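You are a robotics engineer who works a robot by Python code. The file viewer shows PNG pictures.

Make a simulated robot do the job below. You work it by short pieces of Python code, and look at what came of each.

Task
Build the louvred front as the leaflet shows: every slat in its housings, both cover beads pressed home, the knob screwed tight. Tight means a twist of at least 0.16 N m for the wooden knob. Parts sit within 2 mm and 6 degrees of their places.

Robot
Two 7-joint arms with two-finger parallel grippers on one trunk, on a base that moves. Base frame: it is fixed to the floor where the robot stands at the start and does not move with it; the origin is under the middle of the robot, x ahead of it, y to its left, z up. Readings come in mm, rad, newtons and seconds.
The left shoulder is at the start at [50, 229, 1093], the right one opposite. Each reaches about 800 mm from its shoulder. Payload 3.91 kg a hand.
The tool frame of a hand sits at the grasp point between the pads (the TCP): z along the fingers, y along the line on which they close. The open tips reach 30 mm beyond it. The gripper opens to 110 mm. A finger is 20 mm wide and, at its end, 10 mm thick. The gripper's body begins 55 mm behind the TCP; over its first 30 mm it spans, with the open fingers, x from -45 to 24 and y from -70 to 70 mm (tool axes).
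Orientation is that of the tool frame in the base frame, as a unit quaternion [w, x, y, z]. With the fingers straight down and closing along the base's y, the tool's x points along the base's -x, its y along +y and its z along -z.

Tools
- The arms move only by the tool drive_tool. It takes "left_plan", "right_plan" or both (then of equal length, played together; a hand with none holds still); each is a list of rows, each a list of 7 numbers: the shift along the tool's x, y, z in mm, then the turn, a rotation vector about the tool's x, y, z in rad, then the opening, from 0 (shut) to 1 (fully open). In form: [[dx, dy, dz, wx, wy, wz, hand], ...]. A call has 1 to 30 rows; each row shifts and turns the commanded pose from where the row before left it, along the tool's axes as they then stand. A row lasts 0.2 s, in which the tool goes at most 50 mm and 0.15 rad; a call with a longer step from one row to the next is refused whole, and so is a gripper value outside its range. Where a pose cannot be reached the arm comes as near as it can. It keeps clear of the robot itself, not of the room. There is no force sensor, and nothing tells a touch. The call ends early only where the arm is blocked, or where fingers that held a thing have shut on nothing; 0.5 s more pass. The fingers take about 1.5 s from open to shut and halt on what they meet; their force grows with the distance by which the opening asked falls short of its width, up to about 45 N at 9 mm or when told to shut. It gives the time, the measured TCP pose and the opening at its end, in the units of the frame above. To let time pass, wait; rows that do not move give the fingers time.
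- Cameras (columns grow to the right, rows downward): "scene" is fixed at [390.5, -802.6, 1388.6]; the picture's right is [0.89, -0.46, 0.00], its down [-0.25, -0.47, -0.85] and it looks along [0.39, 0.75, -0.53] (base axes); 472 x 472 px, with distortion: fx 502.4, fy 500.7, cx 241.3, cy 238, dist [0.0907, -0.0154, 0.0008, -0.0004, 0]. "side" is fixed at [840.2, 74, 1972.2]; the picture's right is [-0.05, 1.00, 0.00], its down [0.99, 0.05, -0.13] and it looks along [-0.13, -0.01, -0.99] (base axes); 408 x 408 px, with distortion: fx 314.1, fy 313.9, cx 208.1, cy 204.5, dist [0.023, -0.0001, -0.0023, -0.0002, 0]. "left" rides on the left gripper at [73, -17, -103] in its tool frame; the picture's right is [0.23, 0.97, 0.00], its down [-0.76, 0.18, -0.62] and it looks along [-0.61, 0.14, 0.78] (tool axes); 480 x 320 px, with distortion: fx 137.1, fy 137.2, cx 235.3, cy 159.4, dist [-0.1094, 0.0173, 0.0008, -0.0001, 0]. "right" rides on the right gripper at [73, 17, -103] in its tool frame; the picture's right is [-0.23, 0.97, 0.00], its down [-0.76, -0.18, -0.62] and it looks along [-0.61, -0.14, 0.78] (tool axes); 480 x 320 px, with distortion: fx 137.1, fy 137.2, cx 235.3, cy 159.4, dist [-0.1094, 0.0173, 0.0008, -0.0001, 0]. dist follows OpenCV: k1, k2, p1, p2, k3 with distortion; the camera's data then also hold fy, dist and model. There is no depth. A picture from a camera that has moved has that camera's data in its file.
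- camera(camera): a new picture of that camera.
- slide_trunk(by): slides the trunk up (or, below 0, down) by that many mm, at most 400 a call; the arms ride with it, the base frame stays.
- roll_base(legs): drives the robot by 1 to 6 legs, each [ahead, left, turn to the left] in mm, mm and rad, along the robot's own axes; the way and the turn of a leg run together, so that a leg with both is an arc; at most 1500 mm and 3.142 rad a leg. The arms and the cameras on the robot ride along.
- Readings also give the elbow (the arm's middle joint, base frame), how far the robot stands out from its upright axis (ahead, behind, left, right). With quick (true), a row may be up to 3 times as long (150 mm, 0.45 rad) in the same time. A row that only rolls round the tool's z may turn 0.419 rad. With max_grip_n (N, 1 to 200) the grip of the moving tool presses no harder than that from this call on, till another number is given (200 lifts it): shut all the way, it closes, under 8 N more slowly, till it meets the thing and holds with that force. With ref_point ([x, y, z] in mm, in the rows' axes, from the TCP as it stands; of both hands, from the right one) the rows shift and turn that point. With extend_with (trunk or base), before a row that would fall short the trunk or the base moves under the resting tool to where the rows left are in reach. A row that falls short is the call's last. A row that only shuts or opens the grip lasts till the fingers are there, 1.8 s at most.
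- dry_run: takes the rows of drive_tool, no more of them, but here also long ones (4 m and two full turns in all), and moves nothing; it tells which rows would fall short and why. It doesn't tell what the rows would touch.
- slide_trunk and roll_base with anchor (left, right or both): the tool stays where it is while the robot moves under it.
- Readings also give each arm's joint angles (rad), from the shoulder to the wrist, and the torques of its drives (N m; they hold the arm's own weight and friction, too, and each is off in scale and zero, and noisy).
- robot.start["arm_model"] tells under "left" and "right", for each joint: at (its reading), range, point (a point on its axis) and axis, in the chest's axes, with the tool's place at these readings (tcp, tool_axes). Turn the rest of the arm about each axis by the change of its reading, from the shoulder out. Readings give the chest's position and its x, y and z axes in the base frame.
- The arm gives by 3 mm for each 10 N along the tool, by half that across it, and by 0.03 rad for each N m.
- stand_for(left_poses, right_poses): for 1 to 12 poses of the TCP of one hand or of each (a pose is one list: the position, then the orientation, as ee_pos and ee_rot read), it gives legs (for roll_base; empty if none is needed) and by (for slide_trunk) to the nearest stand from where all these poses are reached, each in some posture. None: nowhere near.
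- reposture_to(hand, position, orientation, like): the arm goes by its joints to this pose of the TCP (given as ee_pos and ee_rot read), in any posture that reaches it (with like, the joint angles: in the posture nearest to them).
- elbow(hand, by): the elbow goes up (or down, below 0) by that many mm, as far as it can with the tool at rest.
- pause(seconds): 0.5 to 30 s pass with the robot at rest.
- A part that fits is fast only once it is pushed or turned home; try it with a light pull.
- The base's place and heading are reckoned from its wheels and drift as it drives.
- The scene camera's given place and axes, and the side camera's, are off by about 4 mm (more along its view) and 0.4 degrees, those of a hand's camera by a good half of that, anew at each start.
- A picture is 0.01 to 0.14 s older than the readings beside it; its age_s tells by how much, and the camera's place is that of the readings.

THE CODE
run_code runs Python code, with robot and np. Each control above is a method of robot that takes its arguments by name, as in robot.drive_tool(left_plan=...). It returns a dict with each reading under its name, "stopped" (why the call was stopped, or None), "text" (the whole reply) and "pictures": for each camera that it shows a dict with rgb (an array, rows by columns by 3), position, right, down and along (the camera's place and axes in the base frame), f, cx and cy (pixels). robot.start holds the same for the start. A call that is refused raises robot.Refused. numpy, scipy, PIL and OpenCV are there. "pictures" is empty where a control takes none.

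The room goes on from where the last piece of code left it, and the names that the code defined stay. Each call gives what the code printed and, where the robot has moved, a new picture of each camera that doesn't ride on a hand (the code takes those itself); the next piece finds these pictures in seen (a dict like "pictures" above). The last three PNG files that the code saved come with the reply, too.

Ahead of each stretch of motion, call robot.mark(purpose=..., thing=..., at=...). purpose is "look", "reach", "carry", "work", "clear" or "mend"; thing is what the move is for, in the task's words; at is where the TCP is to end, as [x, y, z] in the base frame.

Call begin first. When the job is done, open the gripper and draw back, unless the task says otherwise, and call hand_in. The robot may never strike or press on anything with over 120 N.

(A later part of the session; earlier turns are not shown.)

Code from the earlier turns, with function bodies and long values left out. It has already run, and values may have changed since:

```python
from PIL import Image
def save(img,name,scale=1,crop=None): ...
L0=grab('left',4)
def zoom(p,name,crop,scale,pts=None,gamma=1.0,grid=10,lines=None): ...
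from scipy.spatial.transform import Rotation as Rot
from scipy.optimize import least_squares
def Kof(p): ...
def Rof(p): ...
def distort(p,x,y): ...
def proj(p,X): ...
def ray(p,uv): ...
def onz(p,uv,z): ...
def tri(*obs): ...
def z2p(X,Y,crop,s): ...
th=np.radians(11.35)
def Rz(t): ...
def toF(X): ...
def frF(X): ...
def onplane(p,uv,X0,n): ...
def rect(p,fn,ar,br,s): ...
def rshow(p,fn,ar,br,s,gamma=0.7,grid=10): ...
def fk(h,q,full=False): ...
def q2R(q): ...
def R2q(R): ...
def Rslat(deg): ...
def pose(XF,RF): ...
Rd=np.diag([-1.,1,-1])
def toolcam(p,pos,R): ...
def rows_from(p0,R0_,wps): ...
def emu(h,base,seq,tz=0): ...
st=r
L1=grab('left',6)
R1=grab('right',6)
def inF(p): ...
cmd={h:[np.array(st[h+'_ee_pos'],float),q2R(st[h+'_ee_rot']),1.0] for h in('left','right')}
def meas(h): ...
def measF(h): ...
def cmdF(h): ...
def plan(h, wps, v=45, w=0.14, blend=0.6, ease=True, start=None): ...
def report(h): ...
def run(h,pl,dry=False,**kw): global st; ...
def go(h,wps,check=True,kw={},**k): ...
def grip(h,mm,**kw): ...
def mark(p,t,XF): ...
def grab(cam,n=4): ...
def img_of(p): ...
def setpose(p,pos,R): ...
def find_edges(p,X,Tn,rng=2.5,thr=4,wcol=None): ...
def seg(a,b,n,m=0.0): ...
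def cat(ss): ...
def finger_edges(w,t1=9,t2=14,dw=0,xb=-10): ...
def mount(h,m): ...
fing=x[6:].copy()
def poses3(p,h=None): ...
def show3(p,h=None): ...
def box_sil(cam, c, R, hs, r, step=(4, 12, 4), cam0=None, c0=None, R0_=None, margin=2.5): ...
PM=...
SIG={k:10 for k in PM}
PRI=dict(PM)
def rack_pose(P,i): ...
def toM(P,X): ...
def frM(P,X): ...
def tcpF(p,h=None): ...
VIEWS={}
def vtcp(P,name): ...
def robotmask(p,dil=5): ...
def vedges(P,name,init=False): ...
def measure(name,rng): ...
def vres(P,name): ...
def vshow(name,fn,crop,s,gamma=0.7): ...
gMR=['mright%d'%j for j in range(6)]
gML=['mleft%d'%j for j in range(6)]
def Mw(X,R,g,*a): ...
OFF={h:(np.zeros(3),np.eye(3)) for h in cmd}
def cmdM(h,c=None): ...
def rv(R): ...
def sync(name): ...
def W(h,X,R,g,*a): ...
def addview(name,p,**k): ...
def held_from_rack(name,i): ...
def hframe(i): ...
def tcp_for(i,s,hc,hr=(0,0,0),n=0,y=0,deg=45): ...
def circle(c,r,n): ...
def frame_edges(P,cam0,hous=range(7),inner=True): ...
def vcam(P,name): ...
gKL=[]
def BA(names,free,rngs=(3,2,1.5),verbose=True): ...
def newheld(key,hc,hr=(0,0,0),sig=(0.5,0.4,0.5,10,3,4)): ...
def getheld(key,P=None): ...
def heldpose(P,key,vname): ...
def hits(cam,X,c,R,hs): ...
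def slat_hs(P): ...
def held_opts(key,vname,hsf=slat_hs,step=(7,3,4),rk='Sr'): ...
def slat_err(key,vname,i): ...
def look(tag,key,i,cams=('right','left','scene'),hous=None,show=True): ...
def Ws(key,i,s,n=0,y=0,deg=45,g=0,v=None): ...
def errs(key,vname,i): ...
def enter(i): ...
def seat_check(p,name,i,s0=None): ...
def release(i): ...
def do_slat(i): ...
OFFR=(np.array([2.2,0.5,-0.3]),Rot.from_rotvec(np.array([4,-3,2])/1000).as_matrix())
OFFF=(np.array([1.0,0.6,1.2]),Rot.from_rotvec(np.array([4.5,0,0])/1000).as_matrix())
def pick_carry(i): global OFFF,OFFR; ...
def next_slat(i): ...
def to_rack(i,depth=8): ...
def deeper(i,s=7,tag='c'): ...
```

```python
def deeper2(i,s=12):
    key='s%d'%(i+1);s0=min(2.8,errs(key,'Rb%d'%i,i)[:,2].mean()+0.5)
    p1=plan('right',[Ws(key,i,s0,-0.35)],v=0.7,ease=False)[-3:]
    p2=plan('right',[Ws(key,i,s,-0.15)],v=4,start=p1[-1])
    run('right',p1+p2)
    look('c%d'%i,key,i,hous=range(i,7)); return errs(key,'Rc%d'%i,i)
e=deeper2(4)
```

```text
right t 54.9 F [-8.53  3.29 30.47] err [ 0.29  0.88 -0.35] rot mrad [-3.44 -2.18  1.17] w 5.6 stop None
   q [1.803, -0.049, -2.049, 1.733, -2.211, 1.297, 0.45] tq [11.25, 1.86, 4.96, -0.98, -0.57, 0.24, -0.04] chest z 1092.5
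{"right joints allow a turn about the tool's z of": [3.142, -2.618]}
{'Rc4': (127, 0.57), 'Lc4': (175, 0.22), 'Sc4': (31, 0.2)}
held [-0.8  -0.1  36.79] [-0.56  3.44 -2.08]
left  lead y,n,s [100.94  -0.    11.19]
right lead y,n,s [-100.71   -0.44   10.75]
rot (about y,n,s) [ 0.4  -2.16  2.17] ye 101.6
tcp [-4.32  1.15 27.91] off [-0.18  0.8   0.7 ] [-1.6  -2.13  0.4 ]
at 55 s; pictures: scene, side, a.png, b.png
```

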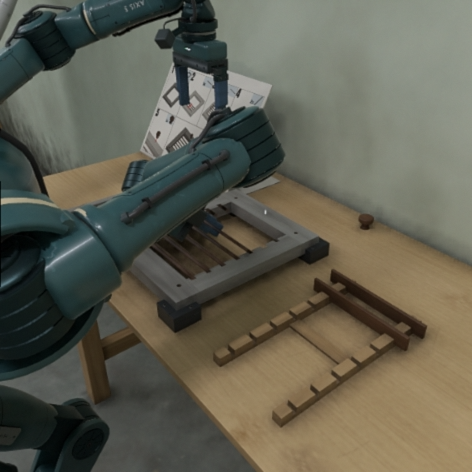

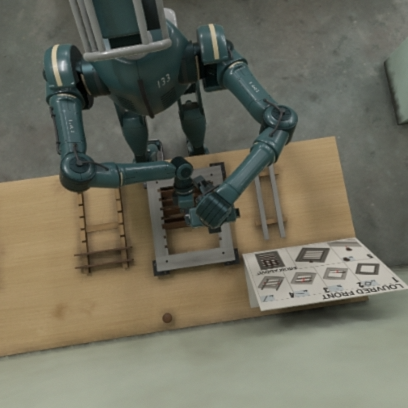

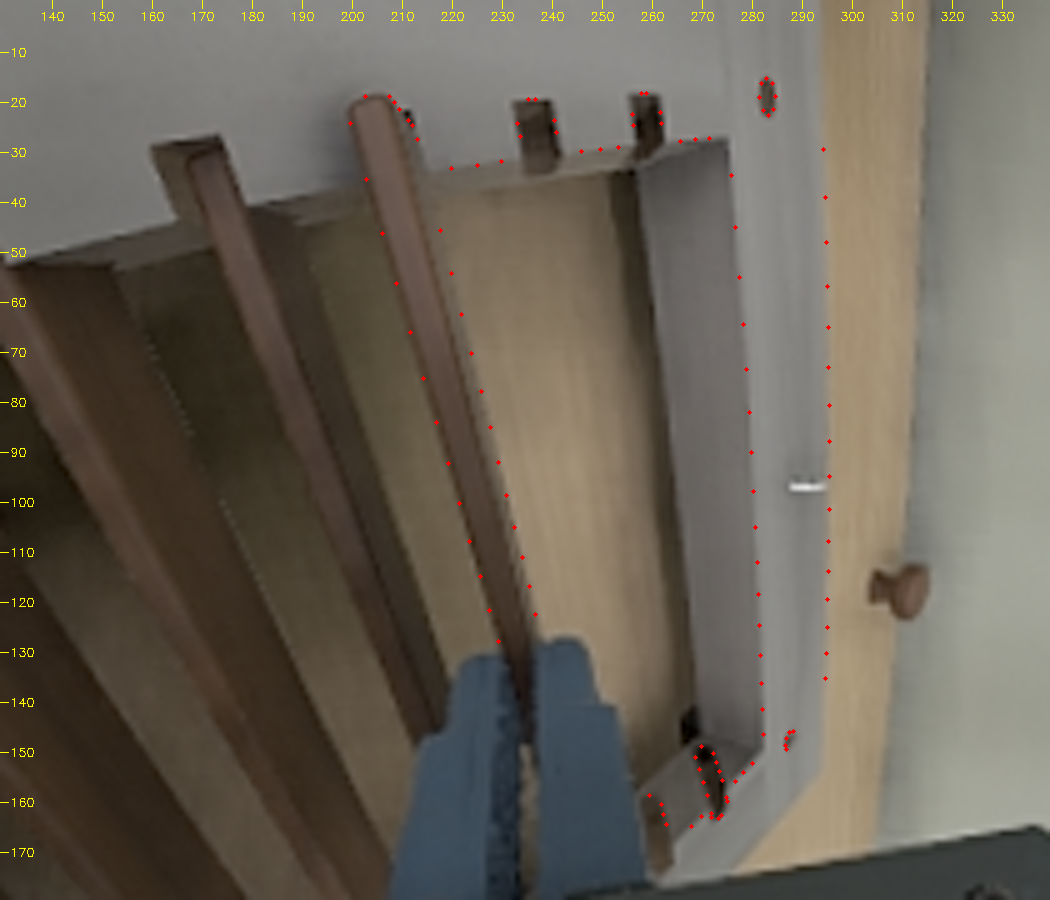

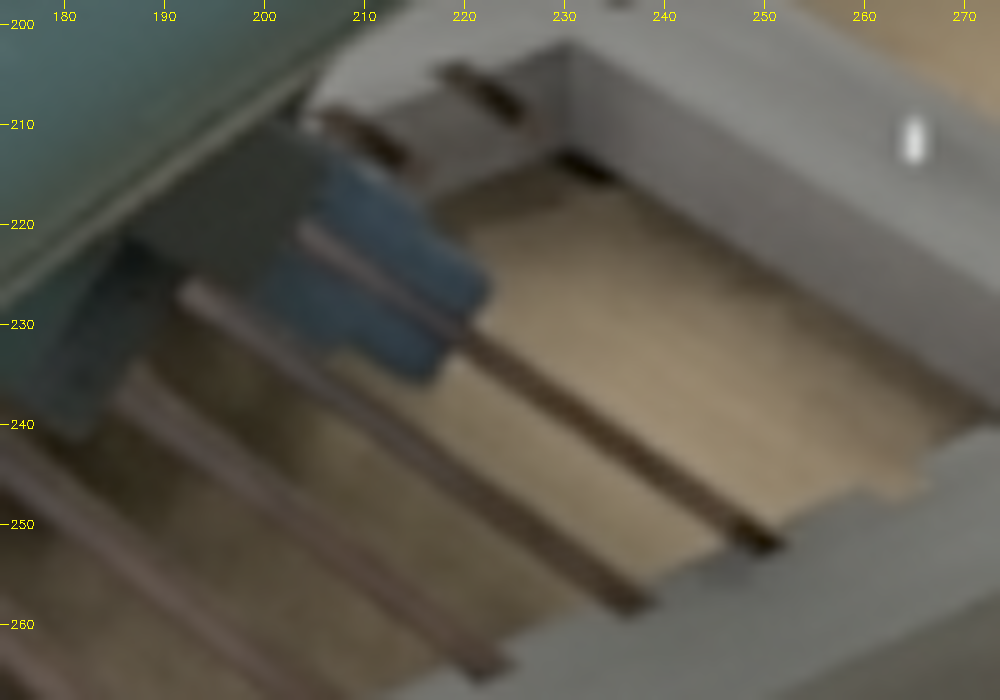

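```python
OFFmean=(np.array([0.7,0.6,0.9]),np.array([2.5,0,2.5]))
def damp(h='right',k=0.55):
    OFF[h]=(k*OFF[h][0]+(1-k)*OFFmean[0],Rot.from_rotvec((k*rv(OFF[h][1])+(1-k)*OFFmean[1])/1000).as_matrix())
_look=look
def look(tag,key,i,cams=('right','left','scene'),hous=None,show=True): return _look(tag,key,i,cams,range(max(0,i-2),7),show)
def do_slat(i):
    global OFFF
    OFFF=(OFFmean[0],Rot.from_rotvec(OFFmean[1]/1000).as_matrix())
    pick_carry(i)
    e=errs('s%d'%(i+1),'Ra%d'%i,i)
    assert abs(e[:,1]).max()<3.5 and abs(e[:,0].sum()/2)<2
    damp();e=enter(i)
    if e[:,2].min()>-1 and abs(e[:,1]).max()<0.8: e=deeper(i,12)
    return e
if release(4): e=next_slat(5)
```

```text
right t 55.5 F [-8.44  3.27 30.47] err [ 0.38  0.86 -0.35] rot mrad [-3.44 -2.18  1.17] w 9.3 stop None
   q [1.801, -0.049, -2.049, 1.733, -2.211, 1.297, 0.45] tq [11.48, 1.43, 4.78, -0.79, -0.51, 0.33, -0.06] chest z 1092.5
{"right joints allow a turn about the tool's z of": [3.142, -2.618]}
slat 5 lead s left/right 31.94 32.26 of 32.21 58 0.38
right t 58.4 F [  71.11 -324.5    12.67] err [ 1.91 -0.92 -1.22] rot mrad [-0.33 -1.49 -0.05] w 21.8 stop None
   q [1.745, 0.661, -2.014, 1.314, -1.346, 1.29, -0.976] tq [13.99, -0.95, 5.1, -0.67, -0.01, -0.1, 0.01] chest z 1092.9
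{"right joints allow a turn about the tool's z of": [4.014, -1.92]}
{'G5': (58, 0.59)}
tcp [  74.49 -325.45   10.46] off [0.67 0.2  0.18] [ 1.7  -0.72 -0.26]
want [  74.9  -324.63    9.96]
right t 59.6 F [  71.23 -324.42   12.87] err [ 2.03 -0.85 -1.02] rot mrad [-0.33 -1.49 -0.05] w 5.7 stop None
   q [1.745, 0.661, -2.014, 1.314, -1.346, 1.29, -0.976] tq [13.53, -0.92, 5.16, -0.89, 0.07, -0.02, -0.06] chest z 1092.9
{"right joints allow a turn about the tool's z of": [4.014, -1.92]}
{'H5': (53, 0.75)}
held [ 0.71  0.12 34.67] [-7.84  3.57 -1.93]
right t 62.7 F [15.06  1.92 43.77] err [1.65 1.05 1.53] rot mrad [-1.03 -2.75  1.23] w 5.7 stop None
   q [1.85, -0.051, -2.077, 1.676, -2.161, 1.223, 0.401] tq [11.98, 1.38, 4.5, -1.67, -0.64, 0.41, -0.01] chest z 1093.3
{"right joints allow a turn about the tool's z of": [3.142, -2.793]}
{'Ra5': (119, 0.53), 'La5': (172, 0.24), 'Sa5': (34, 0.3)}
held [ 0.63  0.11 34.98] [-2.47  4.56 -1.84]
left  lead y,n,s [101.38   0.38  -7.07]
right lead y,n,s [-100.26    0.07   -6.99]
rot (about y,n,s) [0.58 0.39 1.55] ye 101.6
tcp [18.35  0.07 39.57] off [0.27 1.26 0.95] [3.99 3.05 0.17]
right t 63.7 F [19.08  0.6  34.57] err [ 0.06 -0.03 -1.44] rot mrad [-0.06  0.79  1.55] w 5.7 stop None
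   q [1.833, -0.054, -2.089, 1.651, -2.173, 1.21, 0.396] tq [11.78, 1.16, 4.79, -1.57, -0.49, 0.29, -0.11] chest z 1093.3
{"right joints allow a turn about the tool's z of": [3.142, -2.793]}
{'Rb5': (118, 0.74), 'Lb5': (170, 0.27), 'Sb5': (34, 0.41)}
held [ 0.65  0.02 35.  ] [-2.39  3.04 -0.53]
left  lead y,n,s [100.4   -0.2    2.42]
right lead y,n,s [-101.24   -0.45    1.72]
rot (about y,n,s) [-3.54 -3.45  1.26] ye 101.6
tcp [24.3  -0.79 32.68] off [0.6  0.64 0.29] [ 1.92 -0.22 -0.12]
right t 64.8 F [26.92  1.07 28.77] err [ 0.46  0.18 -0.63] rot mrad [-1.6  -1.09 -1.78] w 5.7 stop None
   q [1.815, -0.059, -2.1, 1.621, -2.183, 1.192, 0.386] tq [11.82, 1.21, 4.62, -1.19, -0.57, 0.21, -0.03] chest z 1093.3
{"right joints allow a turn about the tool's z of": [3.142, -2.793]}
{'Rc5': (107, 0.64), 'Lc5': (166, 0.3), 'Sc5': (31, 0.35)}
held [ 0.57 -0.06 34.68] [-1.87  4.   -0.46]
left  lead y,n,s [100.8   -0.15  11.28]
right lead y,n,s [-100.85   -0.32   10.81]
rot (about y,n,s) [-3.02 -2.32  0.84] ye 101.6
tcp [31.   -0.35 26.24] off [-0.14  0.83  0.45] [ 0.15 -2.09 -2.98]
at 65 s; pictures: scene, side, c.png, a.png, b.png
```

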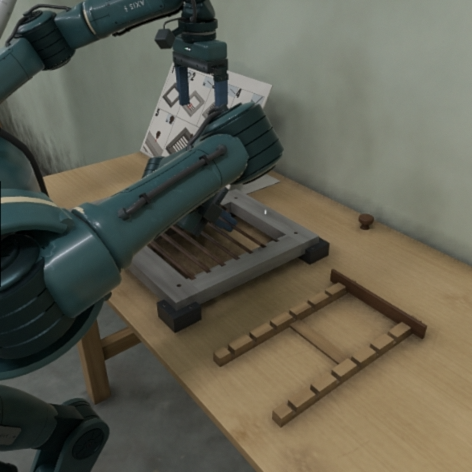

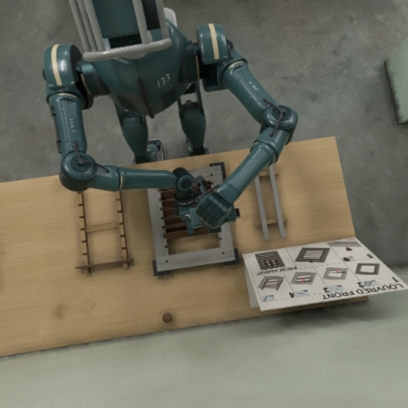

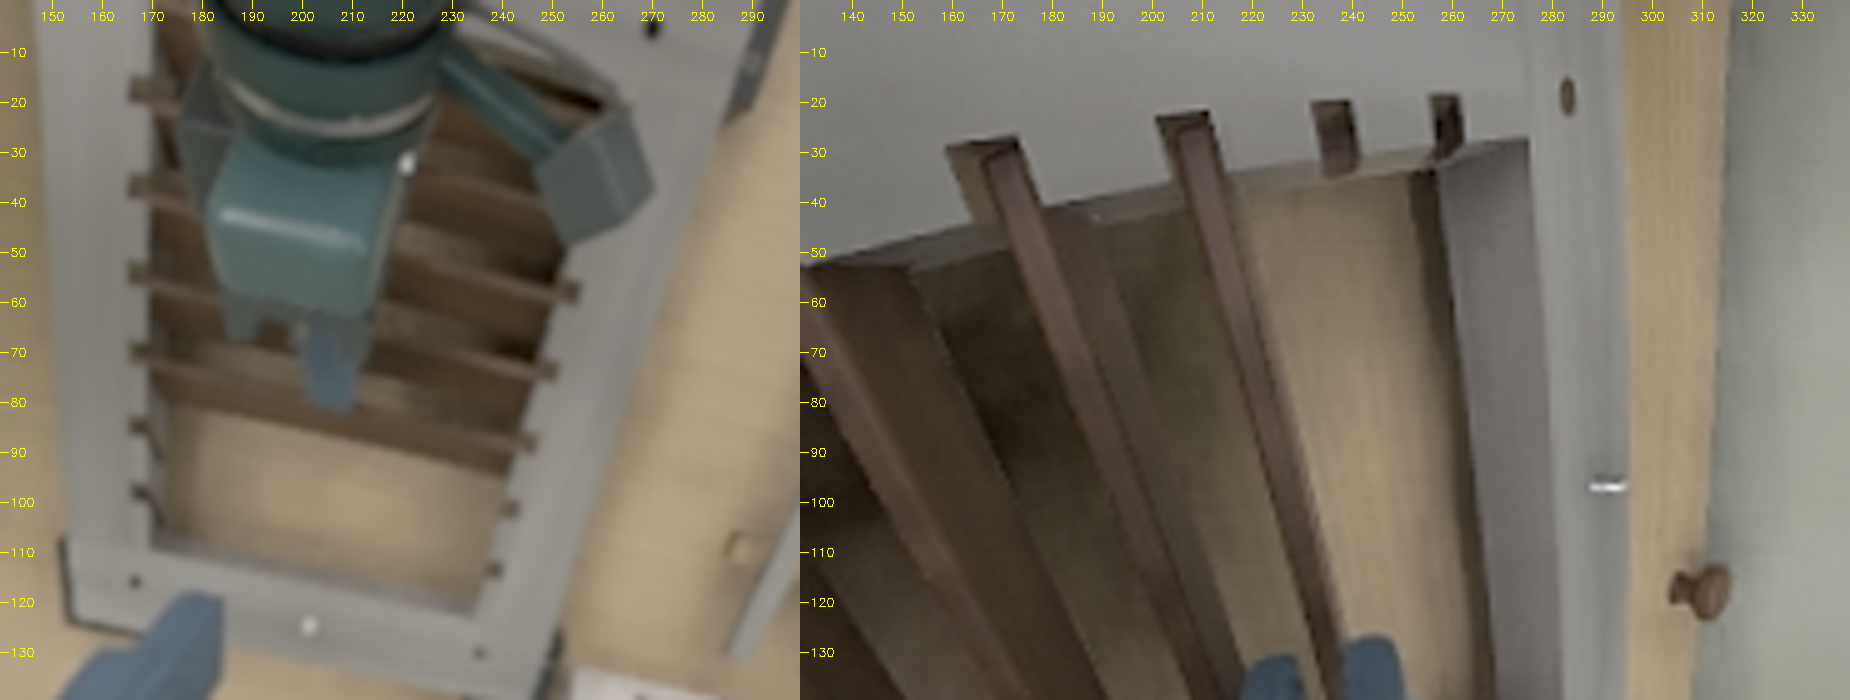

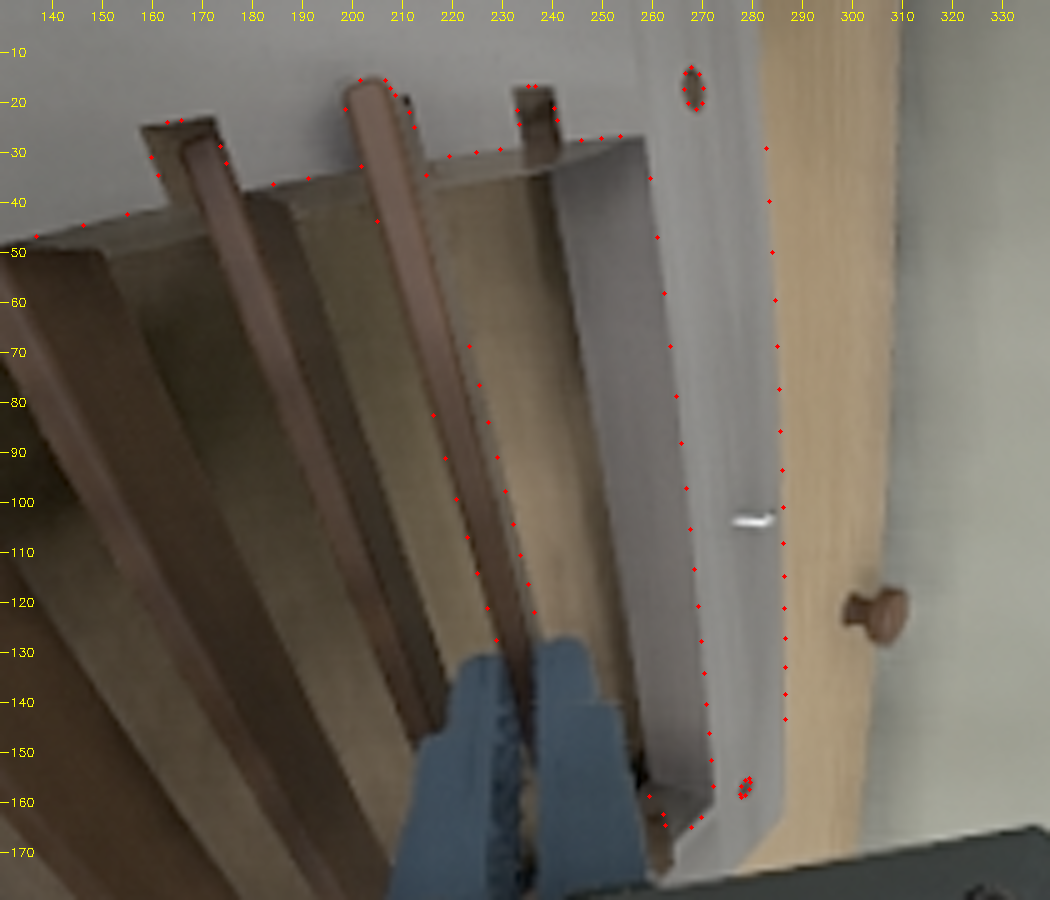

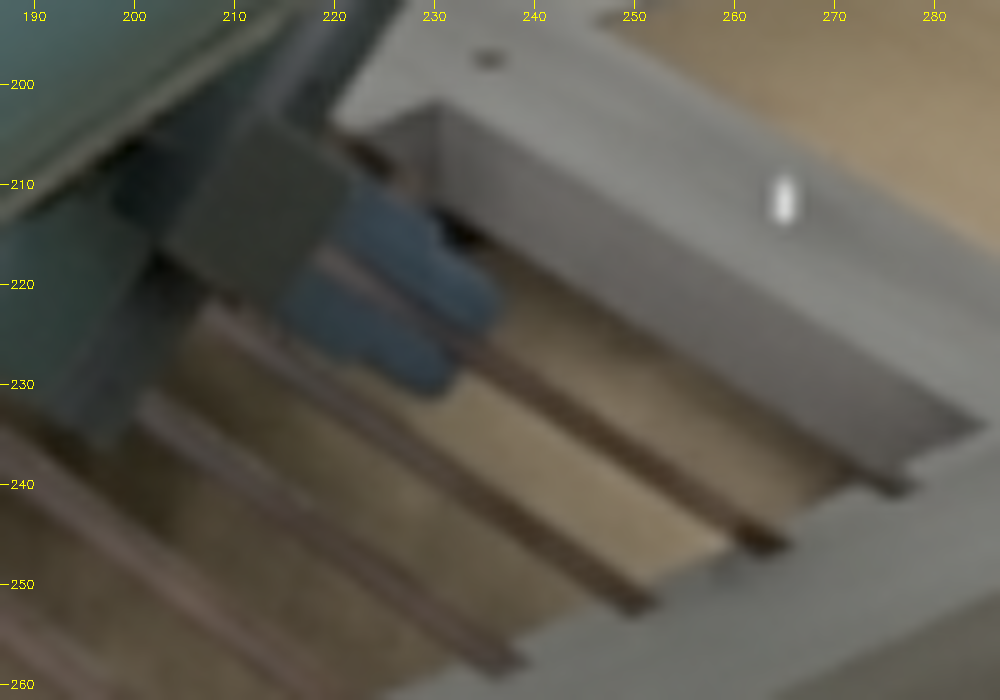

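```python
OFFmean=(np.array([0.4,0.8,0.8]),np.array([2,0,1.]))
if release(5): e=next_slat(6)
```

```text
right t 65.5 F [24.88  1.07 29.17] err [-1.58  0.18 -0.23] rot mrad [0.28 0.04 5.09] w 9.5 stop None
   q [1.815, -0.056, -2.1, 1.628, -2.187, 1.189, 0.387] tq [12.4, 2.02, 4.72, -1.12, -0.51, 0.36, -0.02] chest z 1093.3
{"right joints allow a turn about the tool's z of": [3.142, -2.793]}
slat 6 lead s left/right 30.98 32.99 of 32.21 57 0.84
right t 68.6 F [ 115.22 -321.21   12.37] err [ 1.27  2.06 -1.28] rot mrad [ 2.97 -2.27  1.21] w 21.5 stop None
   q [1.682, 0.524, -1.981, 1.021, -1.297, 1.325, -1.121] tq [15.09, 0.11, 4.22, -0.78, -0.02, -0.1, -0.01] chest z 1093.0
{"right joints allow a turn about the tool's z of": [4.189, -1.745]}
{'G6': (29, 0.35)}
tcp [ 119.52 -323.57    8.83] off [ 0.94  1.78 -1.2 ] [ 1.7  -1.42 -0.79]
want [ 119.45 -324.75    9.96]
right t 69.5 F [ 115.3  -321.33   12.27] err [ 1.35  1.94 -1.38] rot mrad [ 2.97 -2.27  1.21] w 5.5 stop None
   q [1.682, 0.524, -1.981, 1.021, -1.297, 1.323, -1.121] tq [14.7, -0.39, 4.3, -1.02, 0.07, 0.02, -0.06] chest z 1093.0
{"right joints allow a turn about the tool's z of": [4.189, -1.745]}
{'H6': (23, 0.36)}
held [-1.23 -0.02 34.54] [-12.6   -0.47  -1.23]
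right t 72.5 F [48.22  4.03 42.77] err [0.52 1.55 0.53] rot mrad [ 6.05 -0.4   5.91] w 5.5 stop None
   q [1.843, -0.058, -2.103, 1.553, -2.135, 1.129, 0.316] tq [12.54, 1.67, 4.66, -1.59, -0.62, 0.16, -0.1] chest z 1092.6
{"right joints allow a turn about the tool's z of": [3.316, -3.142]}
{'Ra6': (96, 0.57), 'La6': (131, 0.2), 'Sa6': (32, 0.54)}
held [-1.55  0.04 34.43] [-1.38 -0.18  0.41]
left  lead y,n,s [101.45   1.52  -7.92]
right lead y,n,s [-100.2     1.4    -6.75]
rot (about y,n,s) [-1.66  5.81  0.63] ye 101.6
tcp [53.25  1.89 40.23] off [0.86 1.48 1.6 ] [ 5.57 -0.28  5.25]
right t 73.7 F [53.87  2.7  35.77] err [0.7  0.25 0.42] rot mrad [ 3.17 -4.33  2.22] w 5.5 stop None
   q [1.834, -0.075, -2.128, 1.525, -2.135, 1.114, 0.321] tq [12.46, 1.88, 4.41, -1.32, -0.52, 0.16, -0.13] chest z 1093.1
{"right joints allow a turn about the tool's z of": [3.316, -3.142]}
{'Rb6': (88, 0.83), 'Lb6': (128, 0.22), 'Sb6': (31, 0.36)}
held [-1.5   0.16 34.2 ] [-1.8  -0.71 -0.29]
left  lead y,n,s [100.82   0.04   2.33]
right lead y,n,s [-100.82   -0.08    1.13]
rot (about y,n,s) [-5.54 -5.98  0.57] ye 101.6
tcp [58.58  1.76 32.38] off [0.73 1.39 0.65] [ 1.   -4.31 -1.4 ]
right t 74.8 F [61.12  1.75 29.17] err [ 0.64 -0.41  1.01] rot mrad [ 4.69 -4.66  4.2 ] w 5.5 stop None
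   q [1.813, -0.072, -2.135, 1.497, -2.145, 1.086, 0.305] tq [11.41, 1.01, 3.81, -1.19, -0.16, 0.26, -0.1] chest z 1092.5
{"right joints allow a turn about the tool's z of": [3.316, -2.967]}
{'Rc6': (90, 0.65), 'Lc6': (119, 0.28), 'Sc6': (23, 1.13)}
held [-1.35  0.23 34.39] [-0.08 -0.47  0.84]
left  lead y,n,s [100.6    0.06  11.5 ]
right lead y,n,s [-101.05   -0.08   12.77]
rot (about y,n,s) [-0.23  6.3   0.67] ye 101.6
tcp [65.89  0.81 25.27] off [0.72 0.72 0.73] [ 4.96 -5.    3.2 ]
at 75 s; pictures: scene, side, c.png, a.png, b.png
```

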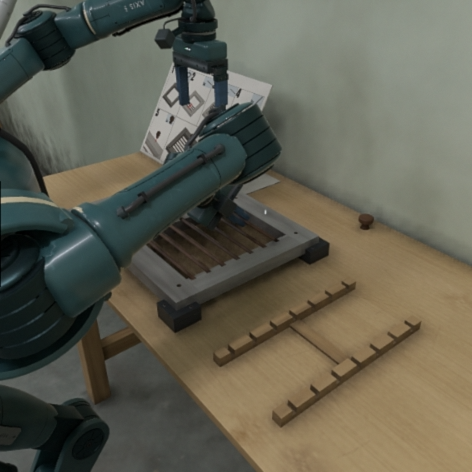

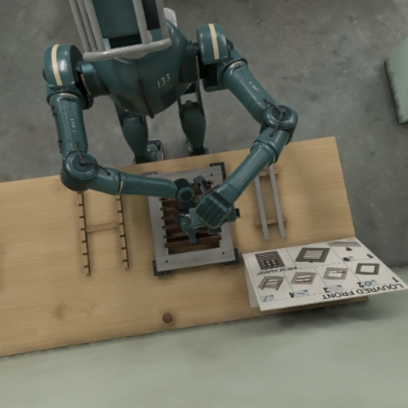

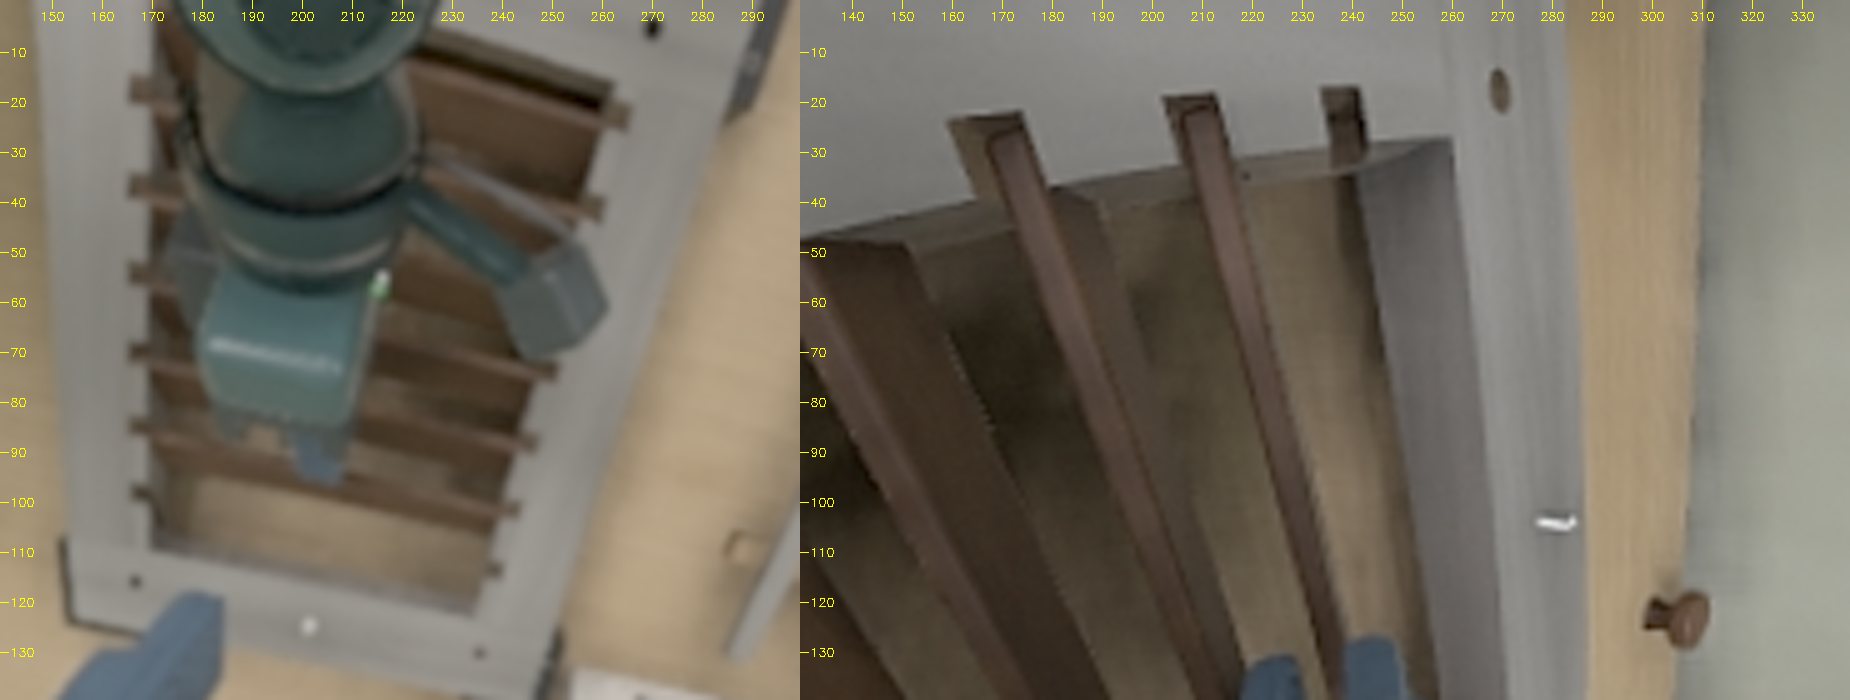

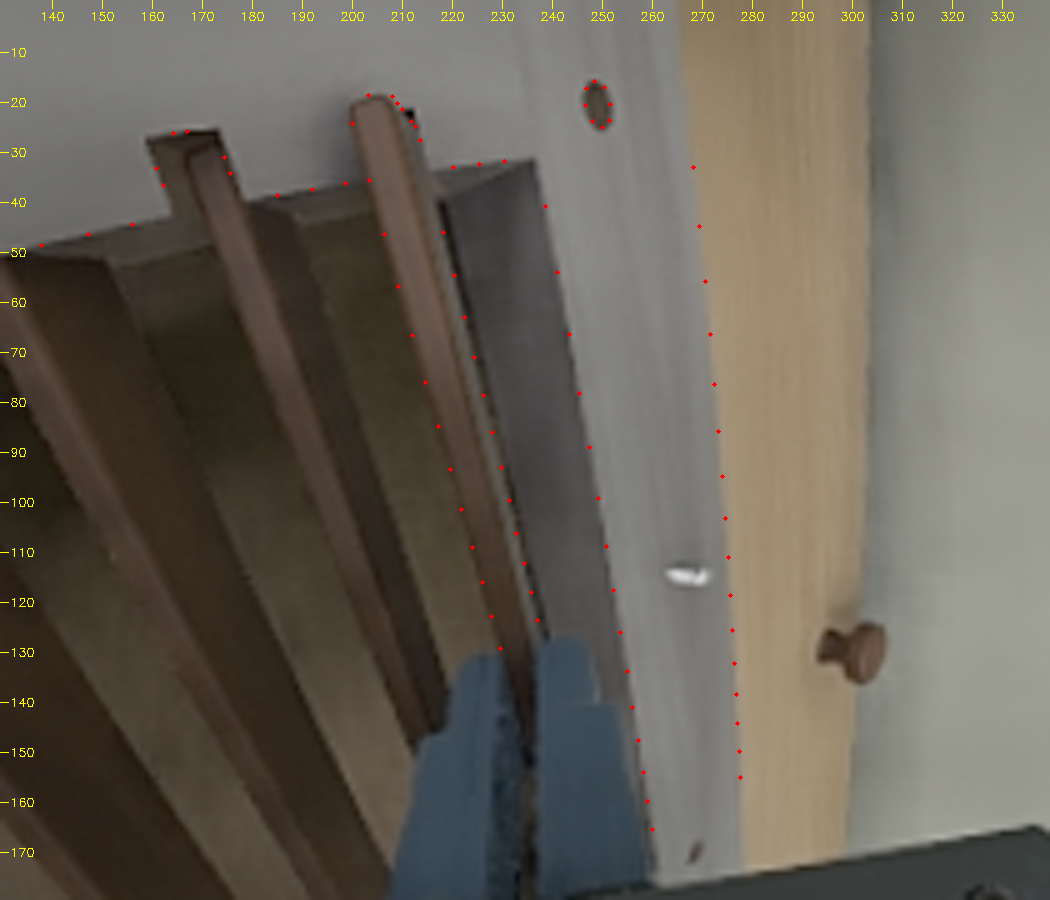

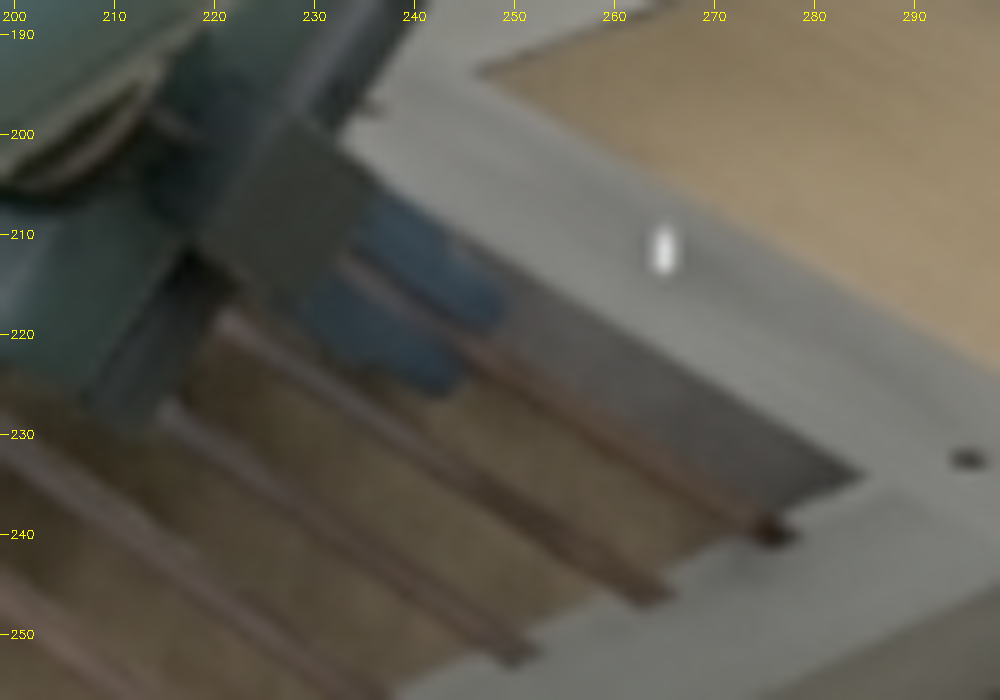

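```python
print(release(6))
# bead model
for k,v_,s_ in(('BL',310,5),('BW',18,3),('BT',8,3),('Br',1,0.3),('Bz',-24,3),('bx0',-34,5),('by0',265.5,5),('bw0',8,20),('bx1',-33,5),('by1',325.5,5),('bw1',7,20)): PM[k]=PRI[k]=v_;SIG[k]=s_
gB=['BL','BW','BT','Br','Bz','bx0','by0','bw0','bx1','by1','bw1']
def bead_hs(P): return np.array([P['BL']/2,P['BW']/2,P['BT']/2])
def bead_pose(P,i): return np.array([P['bx%d'%i],P['by%d'%i],P['Bz']-P['BT']/2]),Rz(P['bw%d'%i]/1000)
def bead_opts(ids):
    def extra(P,name,c,init):
        v=VIEWS[name];ss=[]
        for i in ids:
            X,T,b0,_=box_sil(c['position'],*bead_pose(P,i),bead_hs(P),P['Br'],step=(9,3,4),cam0=None if init else v['b0']['b%d'%i])
            if init: v['b0']['b%d'%i]=b0
            ss.append((X,T))
        return cat(ss)
    return dict(extra=extra)
for n in('S0','T0','R1','L1'): VIEWS[n].update(bead_opts((0,1)))
BA(['S0','T0','R1','L1'],gB,(2.5,1.8,1.3))
a=vshow('L1',None,(270,0,400,150),6);b=vshow('S0',None,(50,165,200,240),8)
Image.fromarray(a).save('a.png')
cS=vcam(PM,'S0')
c0,Rb=bead_pose(PM,0)
b=rshow(cS,lambda A,B:np.stack([A,A*0,B],-1)@Rb.T+c0,(-170,170),(25,-35),5)
c1,Rb1=bead_pose(PM,1)
b2=rshow(cS,lambda A,B:np.stack([A,A*0,B],-1)@Rb1.T+c1,(-170,170),(25,-35),5)
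Image.fromarray(np.vstack([b,b2])).save('b.png')
```

```text
right t 75.6 F [60.24  2.44 28.17] err [-0.24  0.27  0.01] rot mrad [ 5.53 -1.57  2.88] w 9.6 stop None
   q [1.812, -0.073, -2.136, 1.496, -2.145, 1.087, 0.305] tq [12.48, 0.88, 4.47, -1.91, -0.43, 0.22, -0.09] chest z 1092.4
{"right joints allow a turn about the tool's z of": [3.316, -2.967]}
slat 7 lead s left/right 32.99 31.37 of 32.21 55 0.92
True
{'S0': (842, 0.26), 'T0': (592, 0.57), 'R1': (655, 0.34), 'L1': (537, 0.22)}
BL=308.86(0.58) BW=16.71(0.29) BT=1.28(0.29) Br=0.94(0.29) Bz=-23.72(0.29) bx0=-35.03(0.37) by0=265.50(0.29) bw0=0.46(1.06) bx1=-35.00(0.36) by1=325.43(0.34) bw1=-0.69(1.25) S0_0=0.30(0.25) S0_1=-3.79(0.23) S0_2=0.97(0.39) S0_3=0.27(0.29) S0_4=-1.30(0.38) S0_5=2.46(0.24) T0_0=-12.26(4.15) T0_1=9.92(2.85) T0_2=-1.02(1.02) T0_3=-8.74(2.42) T0_4=-9.72(3.64) T0_5=-3.34(0.56) R1_0=0.27(0.28) R1_1=-0.35(0.22) R1_2=0.09(0.26) R1_3=-0.07(0.49) R1_4=1.15(0.81) R1_5=-0.79(0.36) L1_0=0.03(0.32) L1_1=-0.02(0.23) L1_2=-0.07(0.19) L1_3=-0.16(0.69) L1_4=0.34(1.10) L1_5=0.50(0.28)
at 76 s; pictures: scene, side, c.png, a.png, b.png
```

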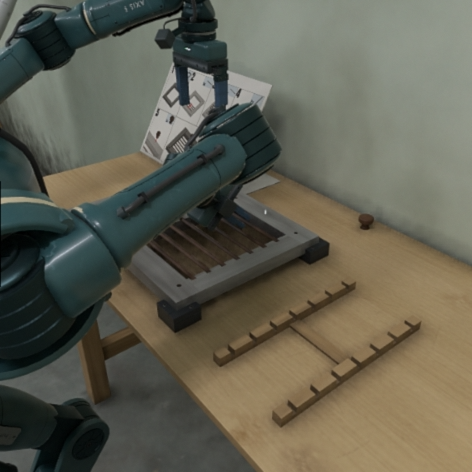

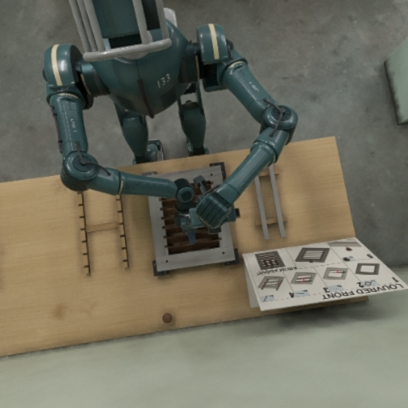

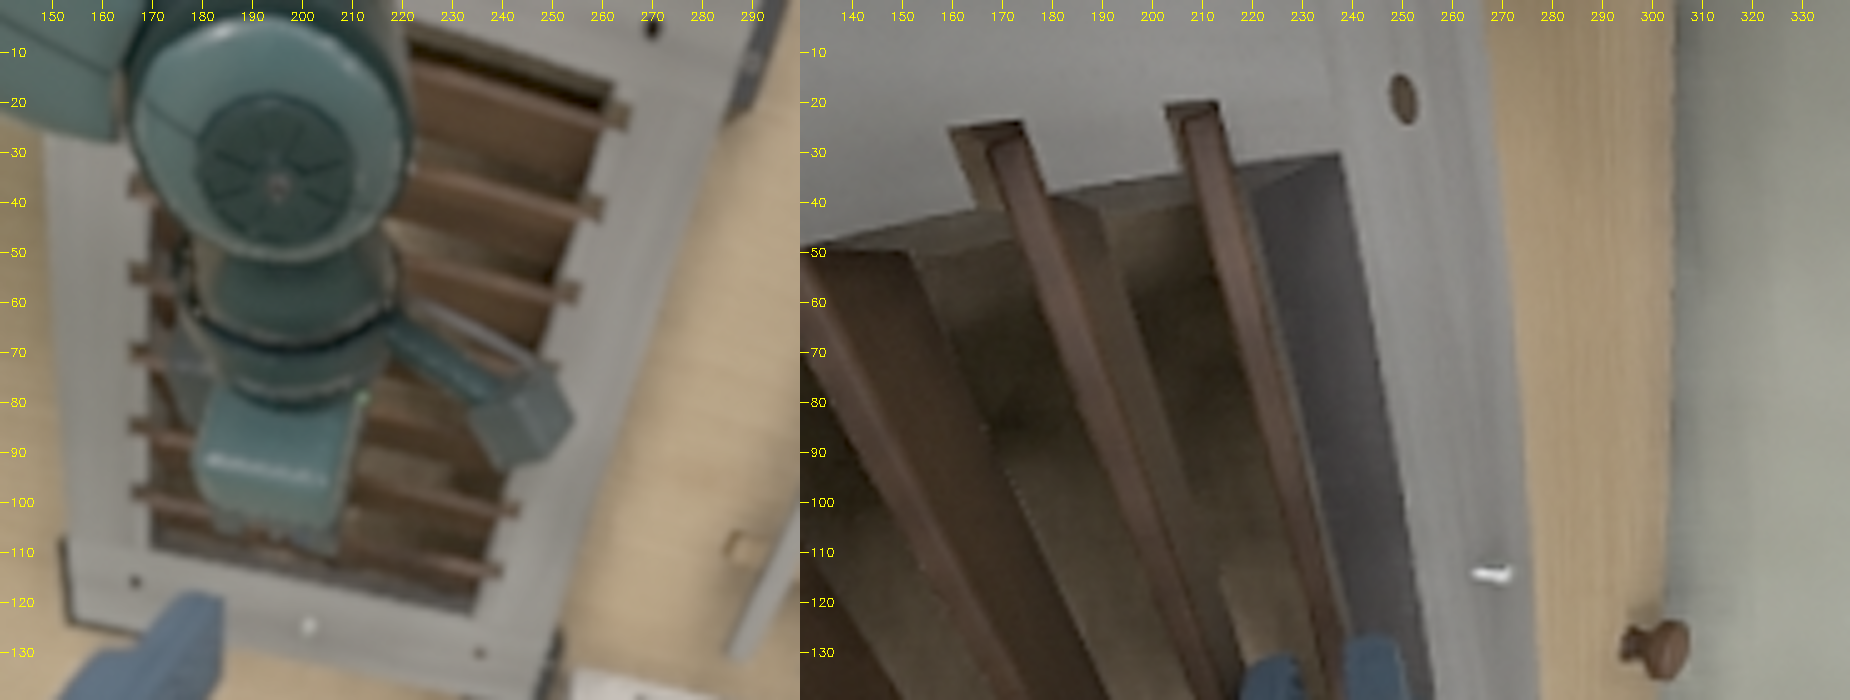

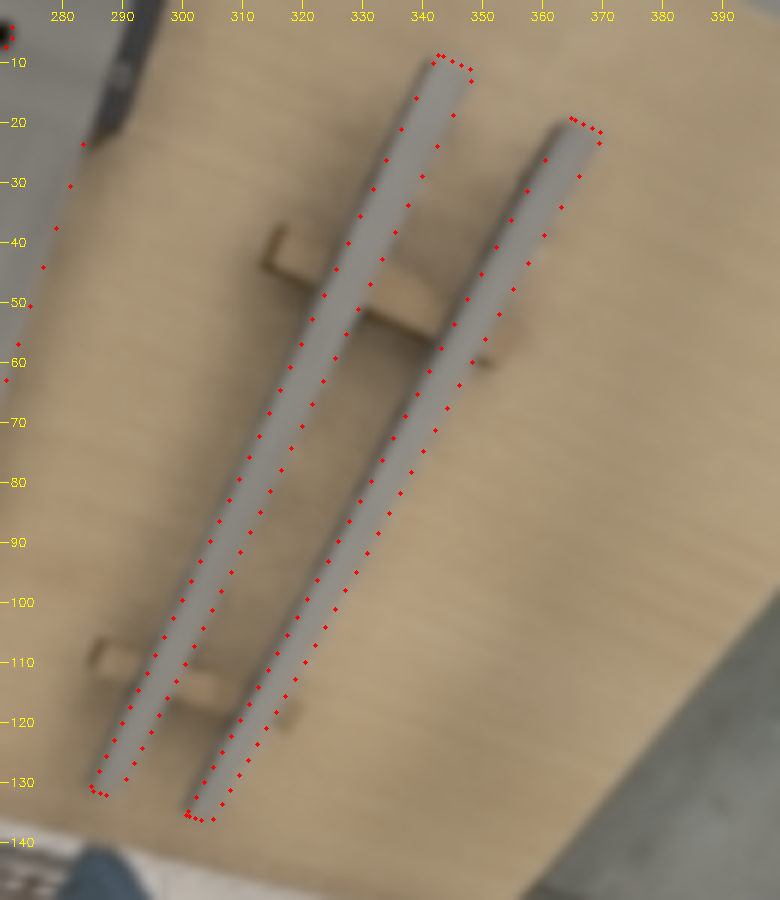

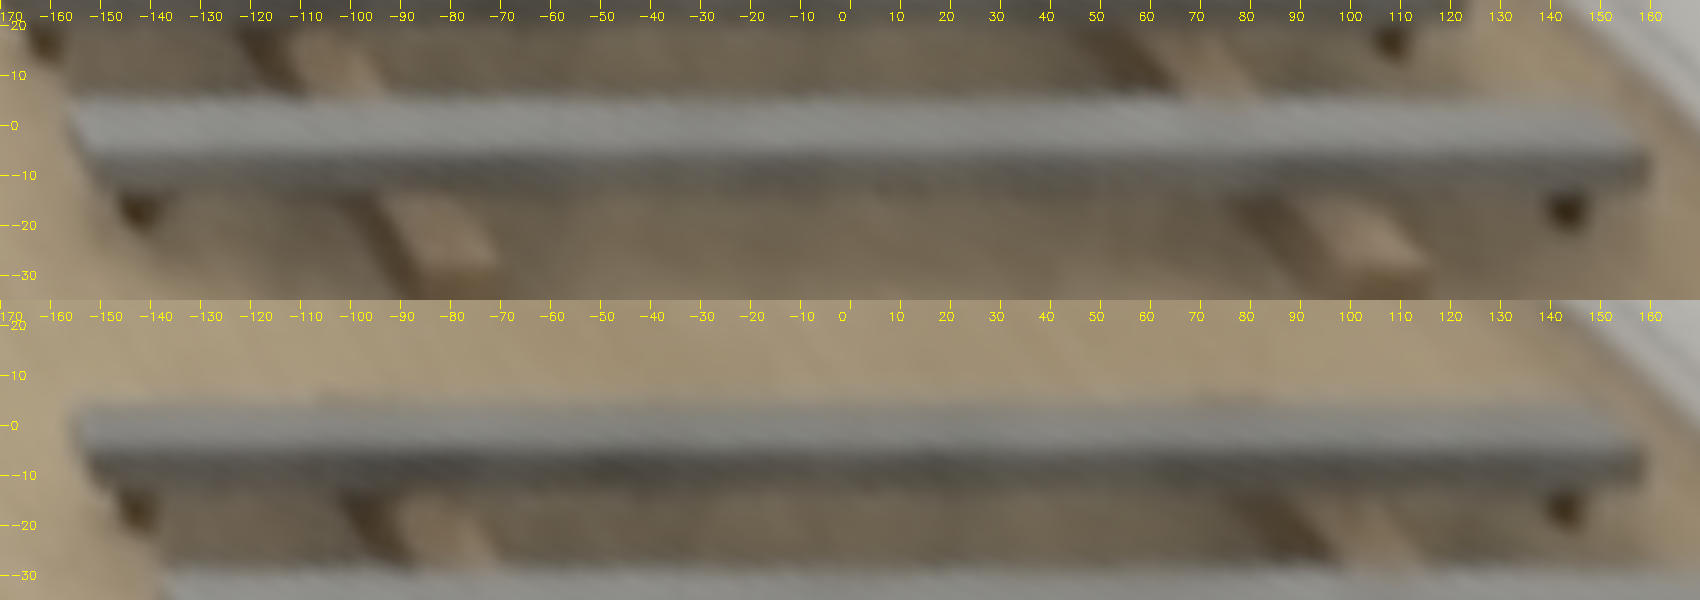

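```python
def finger_edgesL(w):
    X,T=finger_edges(w,*fing); return X*[1,-1,1],T*[1,-1,1]
def fitL(ims,x0):
    x=np.array(x0,float)
    def cam(p,x):
        q=setpose(p,*mount('left',x));q['cx']=p['cx']+PM['cxleft'];q['cy']=p['cy']+PM['cyleft'];return q
    for rng in(3,2,1.5,1.2):
        ob=[find_edges(cam(p,x),*finger_edgesL(w),rng=rng,thr=10) for p,w in ims]
        def res(x):
            r=[(((proj(cam(p,x),finger_edgesL(w)[0])-o[0])*o[1]).sum(1))[o[2]]/0.25 for (p,w),o in zip(ims,ob)]
            return np.concatenate(r+[x[:3]/3,x[3:6]/3])
        s=least_squares(res,x,loss='soft_l1');x=s.x
    print(x,np.std(s.fun),np.sqrt(np.diag(np.linalg.inv(s.jac.T@s.jac))));return x
PM['cxleft']=PRI['cxleft']=-0.55;PM['cyleft']=PRI['cyleft']=-0.5;SIG['cxleft']=SIG['cyleft']=0.15;SIG['fleft']=0.7;SIG['gleft']=0.5;PM['fleft']=0
mL=fitL([(L0,109.9),(L1,109.9)],np.zeros(6))
for j in range(6): PRI['mleft%d'%j]=mL[j];SIG['mleft%d'%j]=(0.7,0.5,0.8,2.5,3,2)[j]
BA(['L1','L6','La1','La2'],gML+gKL,(2,1.3))
XR=np.array([-60,-300,90.]);AR=Rz(np.radians(35))@Rd
t,R=mount('right',np.array([PM[k] for k in gMR]));c=setpose(R1,XR+AR@t,AR@R)
print(proj(c,np.array([[-143,-100,0],[143,-100,0],[-143,100,0],[143,100,0.]])))
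OFF['left']=(np.zeros(3),np.eye(3))
seqL=[([-35,265,60],Rd),([-35,265,0],Rd),([-35,265,75],Rd),([0,-100,75],Rd),([0,-100,25],Rd),([0,-100,75],Rd),([-35,325,60],Rd),([-35,325,0],Rd),([0,100,75],Rd),([0,100,25],Rd),([140,100,45],Rd),([140,100,25],Rd),([-140,100,25],Rd),([-140,-100,25],Rd),([100,-100,25],Rd)]
print(robot.dry_run(left_plan=rows_from(cmd['left'][0],cmd['left'][1],[(frF(Mw(X,R,0)[0]),Rz(th)@R,0.3) for X,R in seqL]))['text'])
```

```text
[ 1.34 -0.76 -3.93 -2.82  7.89 -2.41] 1.0089115682777103 [0.23 0.38 0.25 1.77 2.05 1.7 ]
{'L1': (537, 0.23), 'L6': (209, 0.25), 'La1': (238, 0.29), 'La2': (232, 0.26)}
mleft0=0.87(0.45) mleft1=-0.75(0.36) mleft2=-4.35(0.38) mleft3=-0.53(1.20) mleft4=5.22(1.46) mleft5=-1.65(1.01) fleft=-0.81(0.63) gleft=0.12(0.44) cxleft=-0.61(0.11) cyleft=-0.34(0.13) kleft=0.79(0.37) L1_0=0.01(0.36) L1_1=-0.19(0.32) L1_2=0.18(0.29) L1_3=-0.03(1.22) L1_4=-0.36(1.41) L1_5=0.19(1.03) L6_0=-0.01(0.39) L6_1=0.07(0.39) L6_2=0.20(0.33) L6_3=-0.35(1.51) L6_4=0.05(1.53) L6_5=0.18(1.15) La1_0=0.16(0.39) La1_1=0.03(0.39) La1_2=-0.07(0.32) La1_3=-1.15(1.51) La1_4=-0.25(1.52) La1_5=-0.34(1.15) La2_0=0.08(0.39) La2_1=0.11(0.39) La2_2=-0.15(0.32) La2_3=-0.32(1.51) La2_4=-0.16(1.51) La2_5=-0.88(1.17)
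[[370.94 119.74]
 [276.32 212.48]
 [426.09 157.39]
 [327.84 222.62]]
left hand would fall short: row 4, 5, 6, 7, 14, 15 (row 4: the arm would meet the other arm; short by 204.0 mm and 0.0 rad; another posture of the arm reaches the last pose; with extend_with the robot looks for a place from which the rows are in reach)
at 76 s; pictures: scene, side
```

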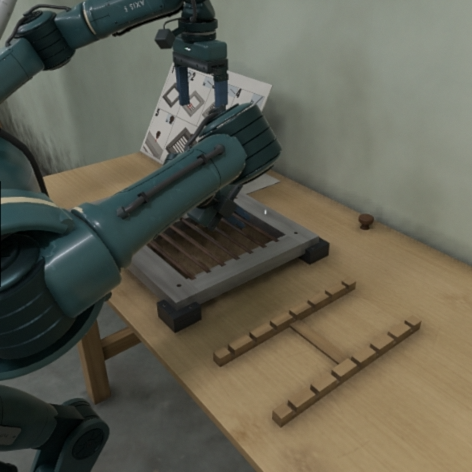

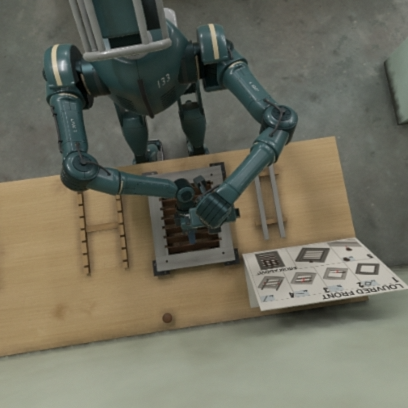

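```python
Hs=np.array([[-143,-100,0],[143,-100,0],[-143,100,0],[143,100,0.]])
for yaw in(0,-15,-30,-45):
  for XR in([40,-300,90],[80,-300,90],[60,-330,120],[100,-330,90],[60,-280,60]):
    AR=Rz(np.radians(yaw))@Rd;c=setpose(R1,np.array(XR)+AR@t,AR@R)
    print(yaw,XR,proj(c,Hs).round().ravel())
```

```text
0 [40, -300, 90] [    3854.    -5385.      355.      149.  2208322. -1716003.      475.      129.]
0 [80, -300, 90] [ 8.94e+04 -1.64e+05  3.61e+02  1.30e+02  3.17e+11 -2.81e+11  5.24e+02  1.00e+02]
0 [60, -330, 120] [   4568.   -6507.     362.     129. 1093353. -907526.     486.     107.]
0 [100, -330, 90] [  6525316. -11031998.       382.       116. -91527334.  80846561.       667.        55.]
0 [60, -280, 60] [ 2.16e+05 -3.80e+05  3.59e+02  1.52e+02 -3.62e+09  2.94e+09  5.27e+02  1.25e+02]
-15 [40, -300, 90] [   19565.   -55243.      376.      119. -2969615.  3713605.      918.      -73.]
-15 [80, -300, 90] [  2510155. -10012851.       378.        96.   -106713.    155851.      1568.      -413.]
-15 [60, -330, 120] [    27432.    -76337.       380.        95. -10635167.  14118956.      1034.      -184.]
-15 [100, -330, 90] [-3.33e+08  1.17e+09  4.03e+02  7.20e+01 -2.29e+04  3.39e+04  4.90e+03 -2.05e+03]
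-15 [60, -280, 60] [ 2.77e+07 -1.08e+08  3.79e+02  1.22e+02 -3.59e+04  4.86e+04  1.65e+03 -3.10e+02]
-30 [40, -300, 90] [  19676. -239515.     394.      79.  -14884.   34287.   13407.   -7668.]
-30 [80, -300, 90] [ -1673947. -97410326.       391.        51.     -3267.     10166.     50939.    -35880.]
-30 [60, -330, 120] [  39373. -408781.     397.      48.  -27649.   67386.   16747.  -11480.]
-30 [100, -330, 90] [ -213619. 21859639.      437.       -3.    -1095.     3995.  1002933.  -775236.]
-30 [60, -280, 60] [-2.03e+08 -8.36e+09  3.98e+02  8.10e+01 -1.38e+03  4.34e+03  7.21e+04 -4.23e+04]
-45 [40, -300, 90] [   -26656.   -150240.       416.        18.      -949.      8488.  15022642. -14238219.]
-45 [80, -300, 90] [-1.24e+06 -4.33e+06  4.05e+02 -1.90e+01 -1.00e+01  4.56e+03  2.17e+10 -2.45e+10]
-45 [60, -330, 120] [   -44506.   -287737.       423.       -34.     -1710.     15681.  15742287. -17437399.]
-45 [100, -330, 90] [ 2.92e+08  1.11e+09  5.55e+02 -2.35e+02  1.36e+02  2.15e+03 -8.51e+06  1.06e+07]
-45 [60, -280, 60] [-6.82e+06 -2.22e+07  4.19e+02  1.80e+01  8.50e+01  2.08e+03 -1.48e+11  1.42e+11]
at 76 s; pictures: none, as the robot has not moved
```

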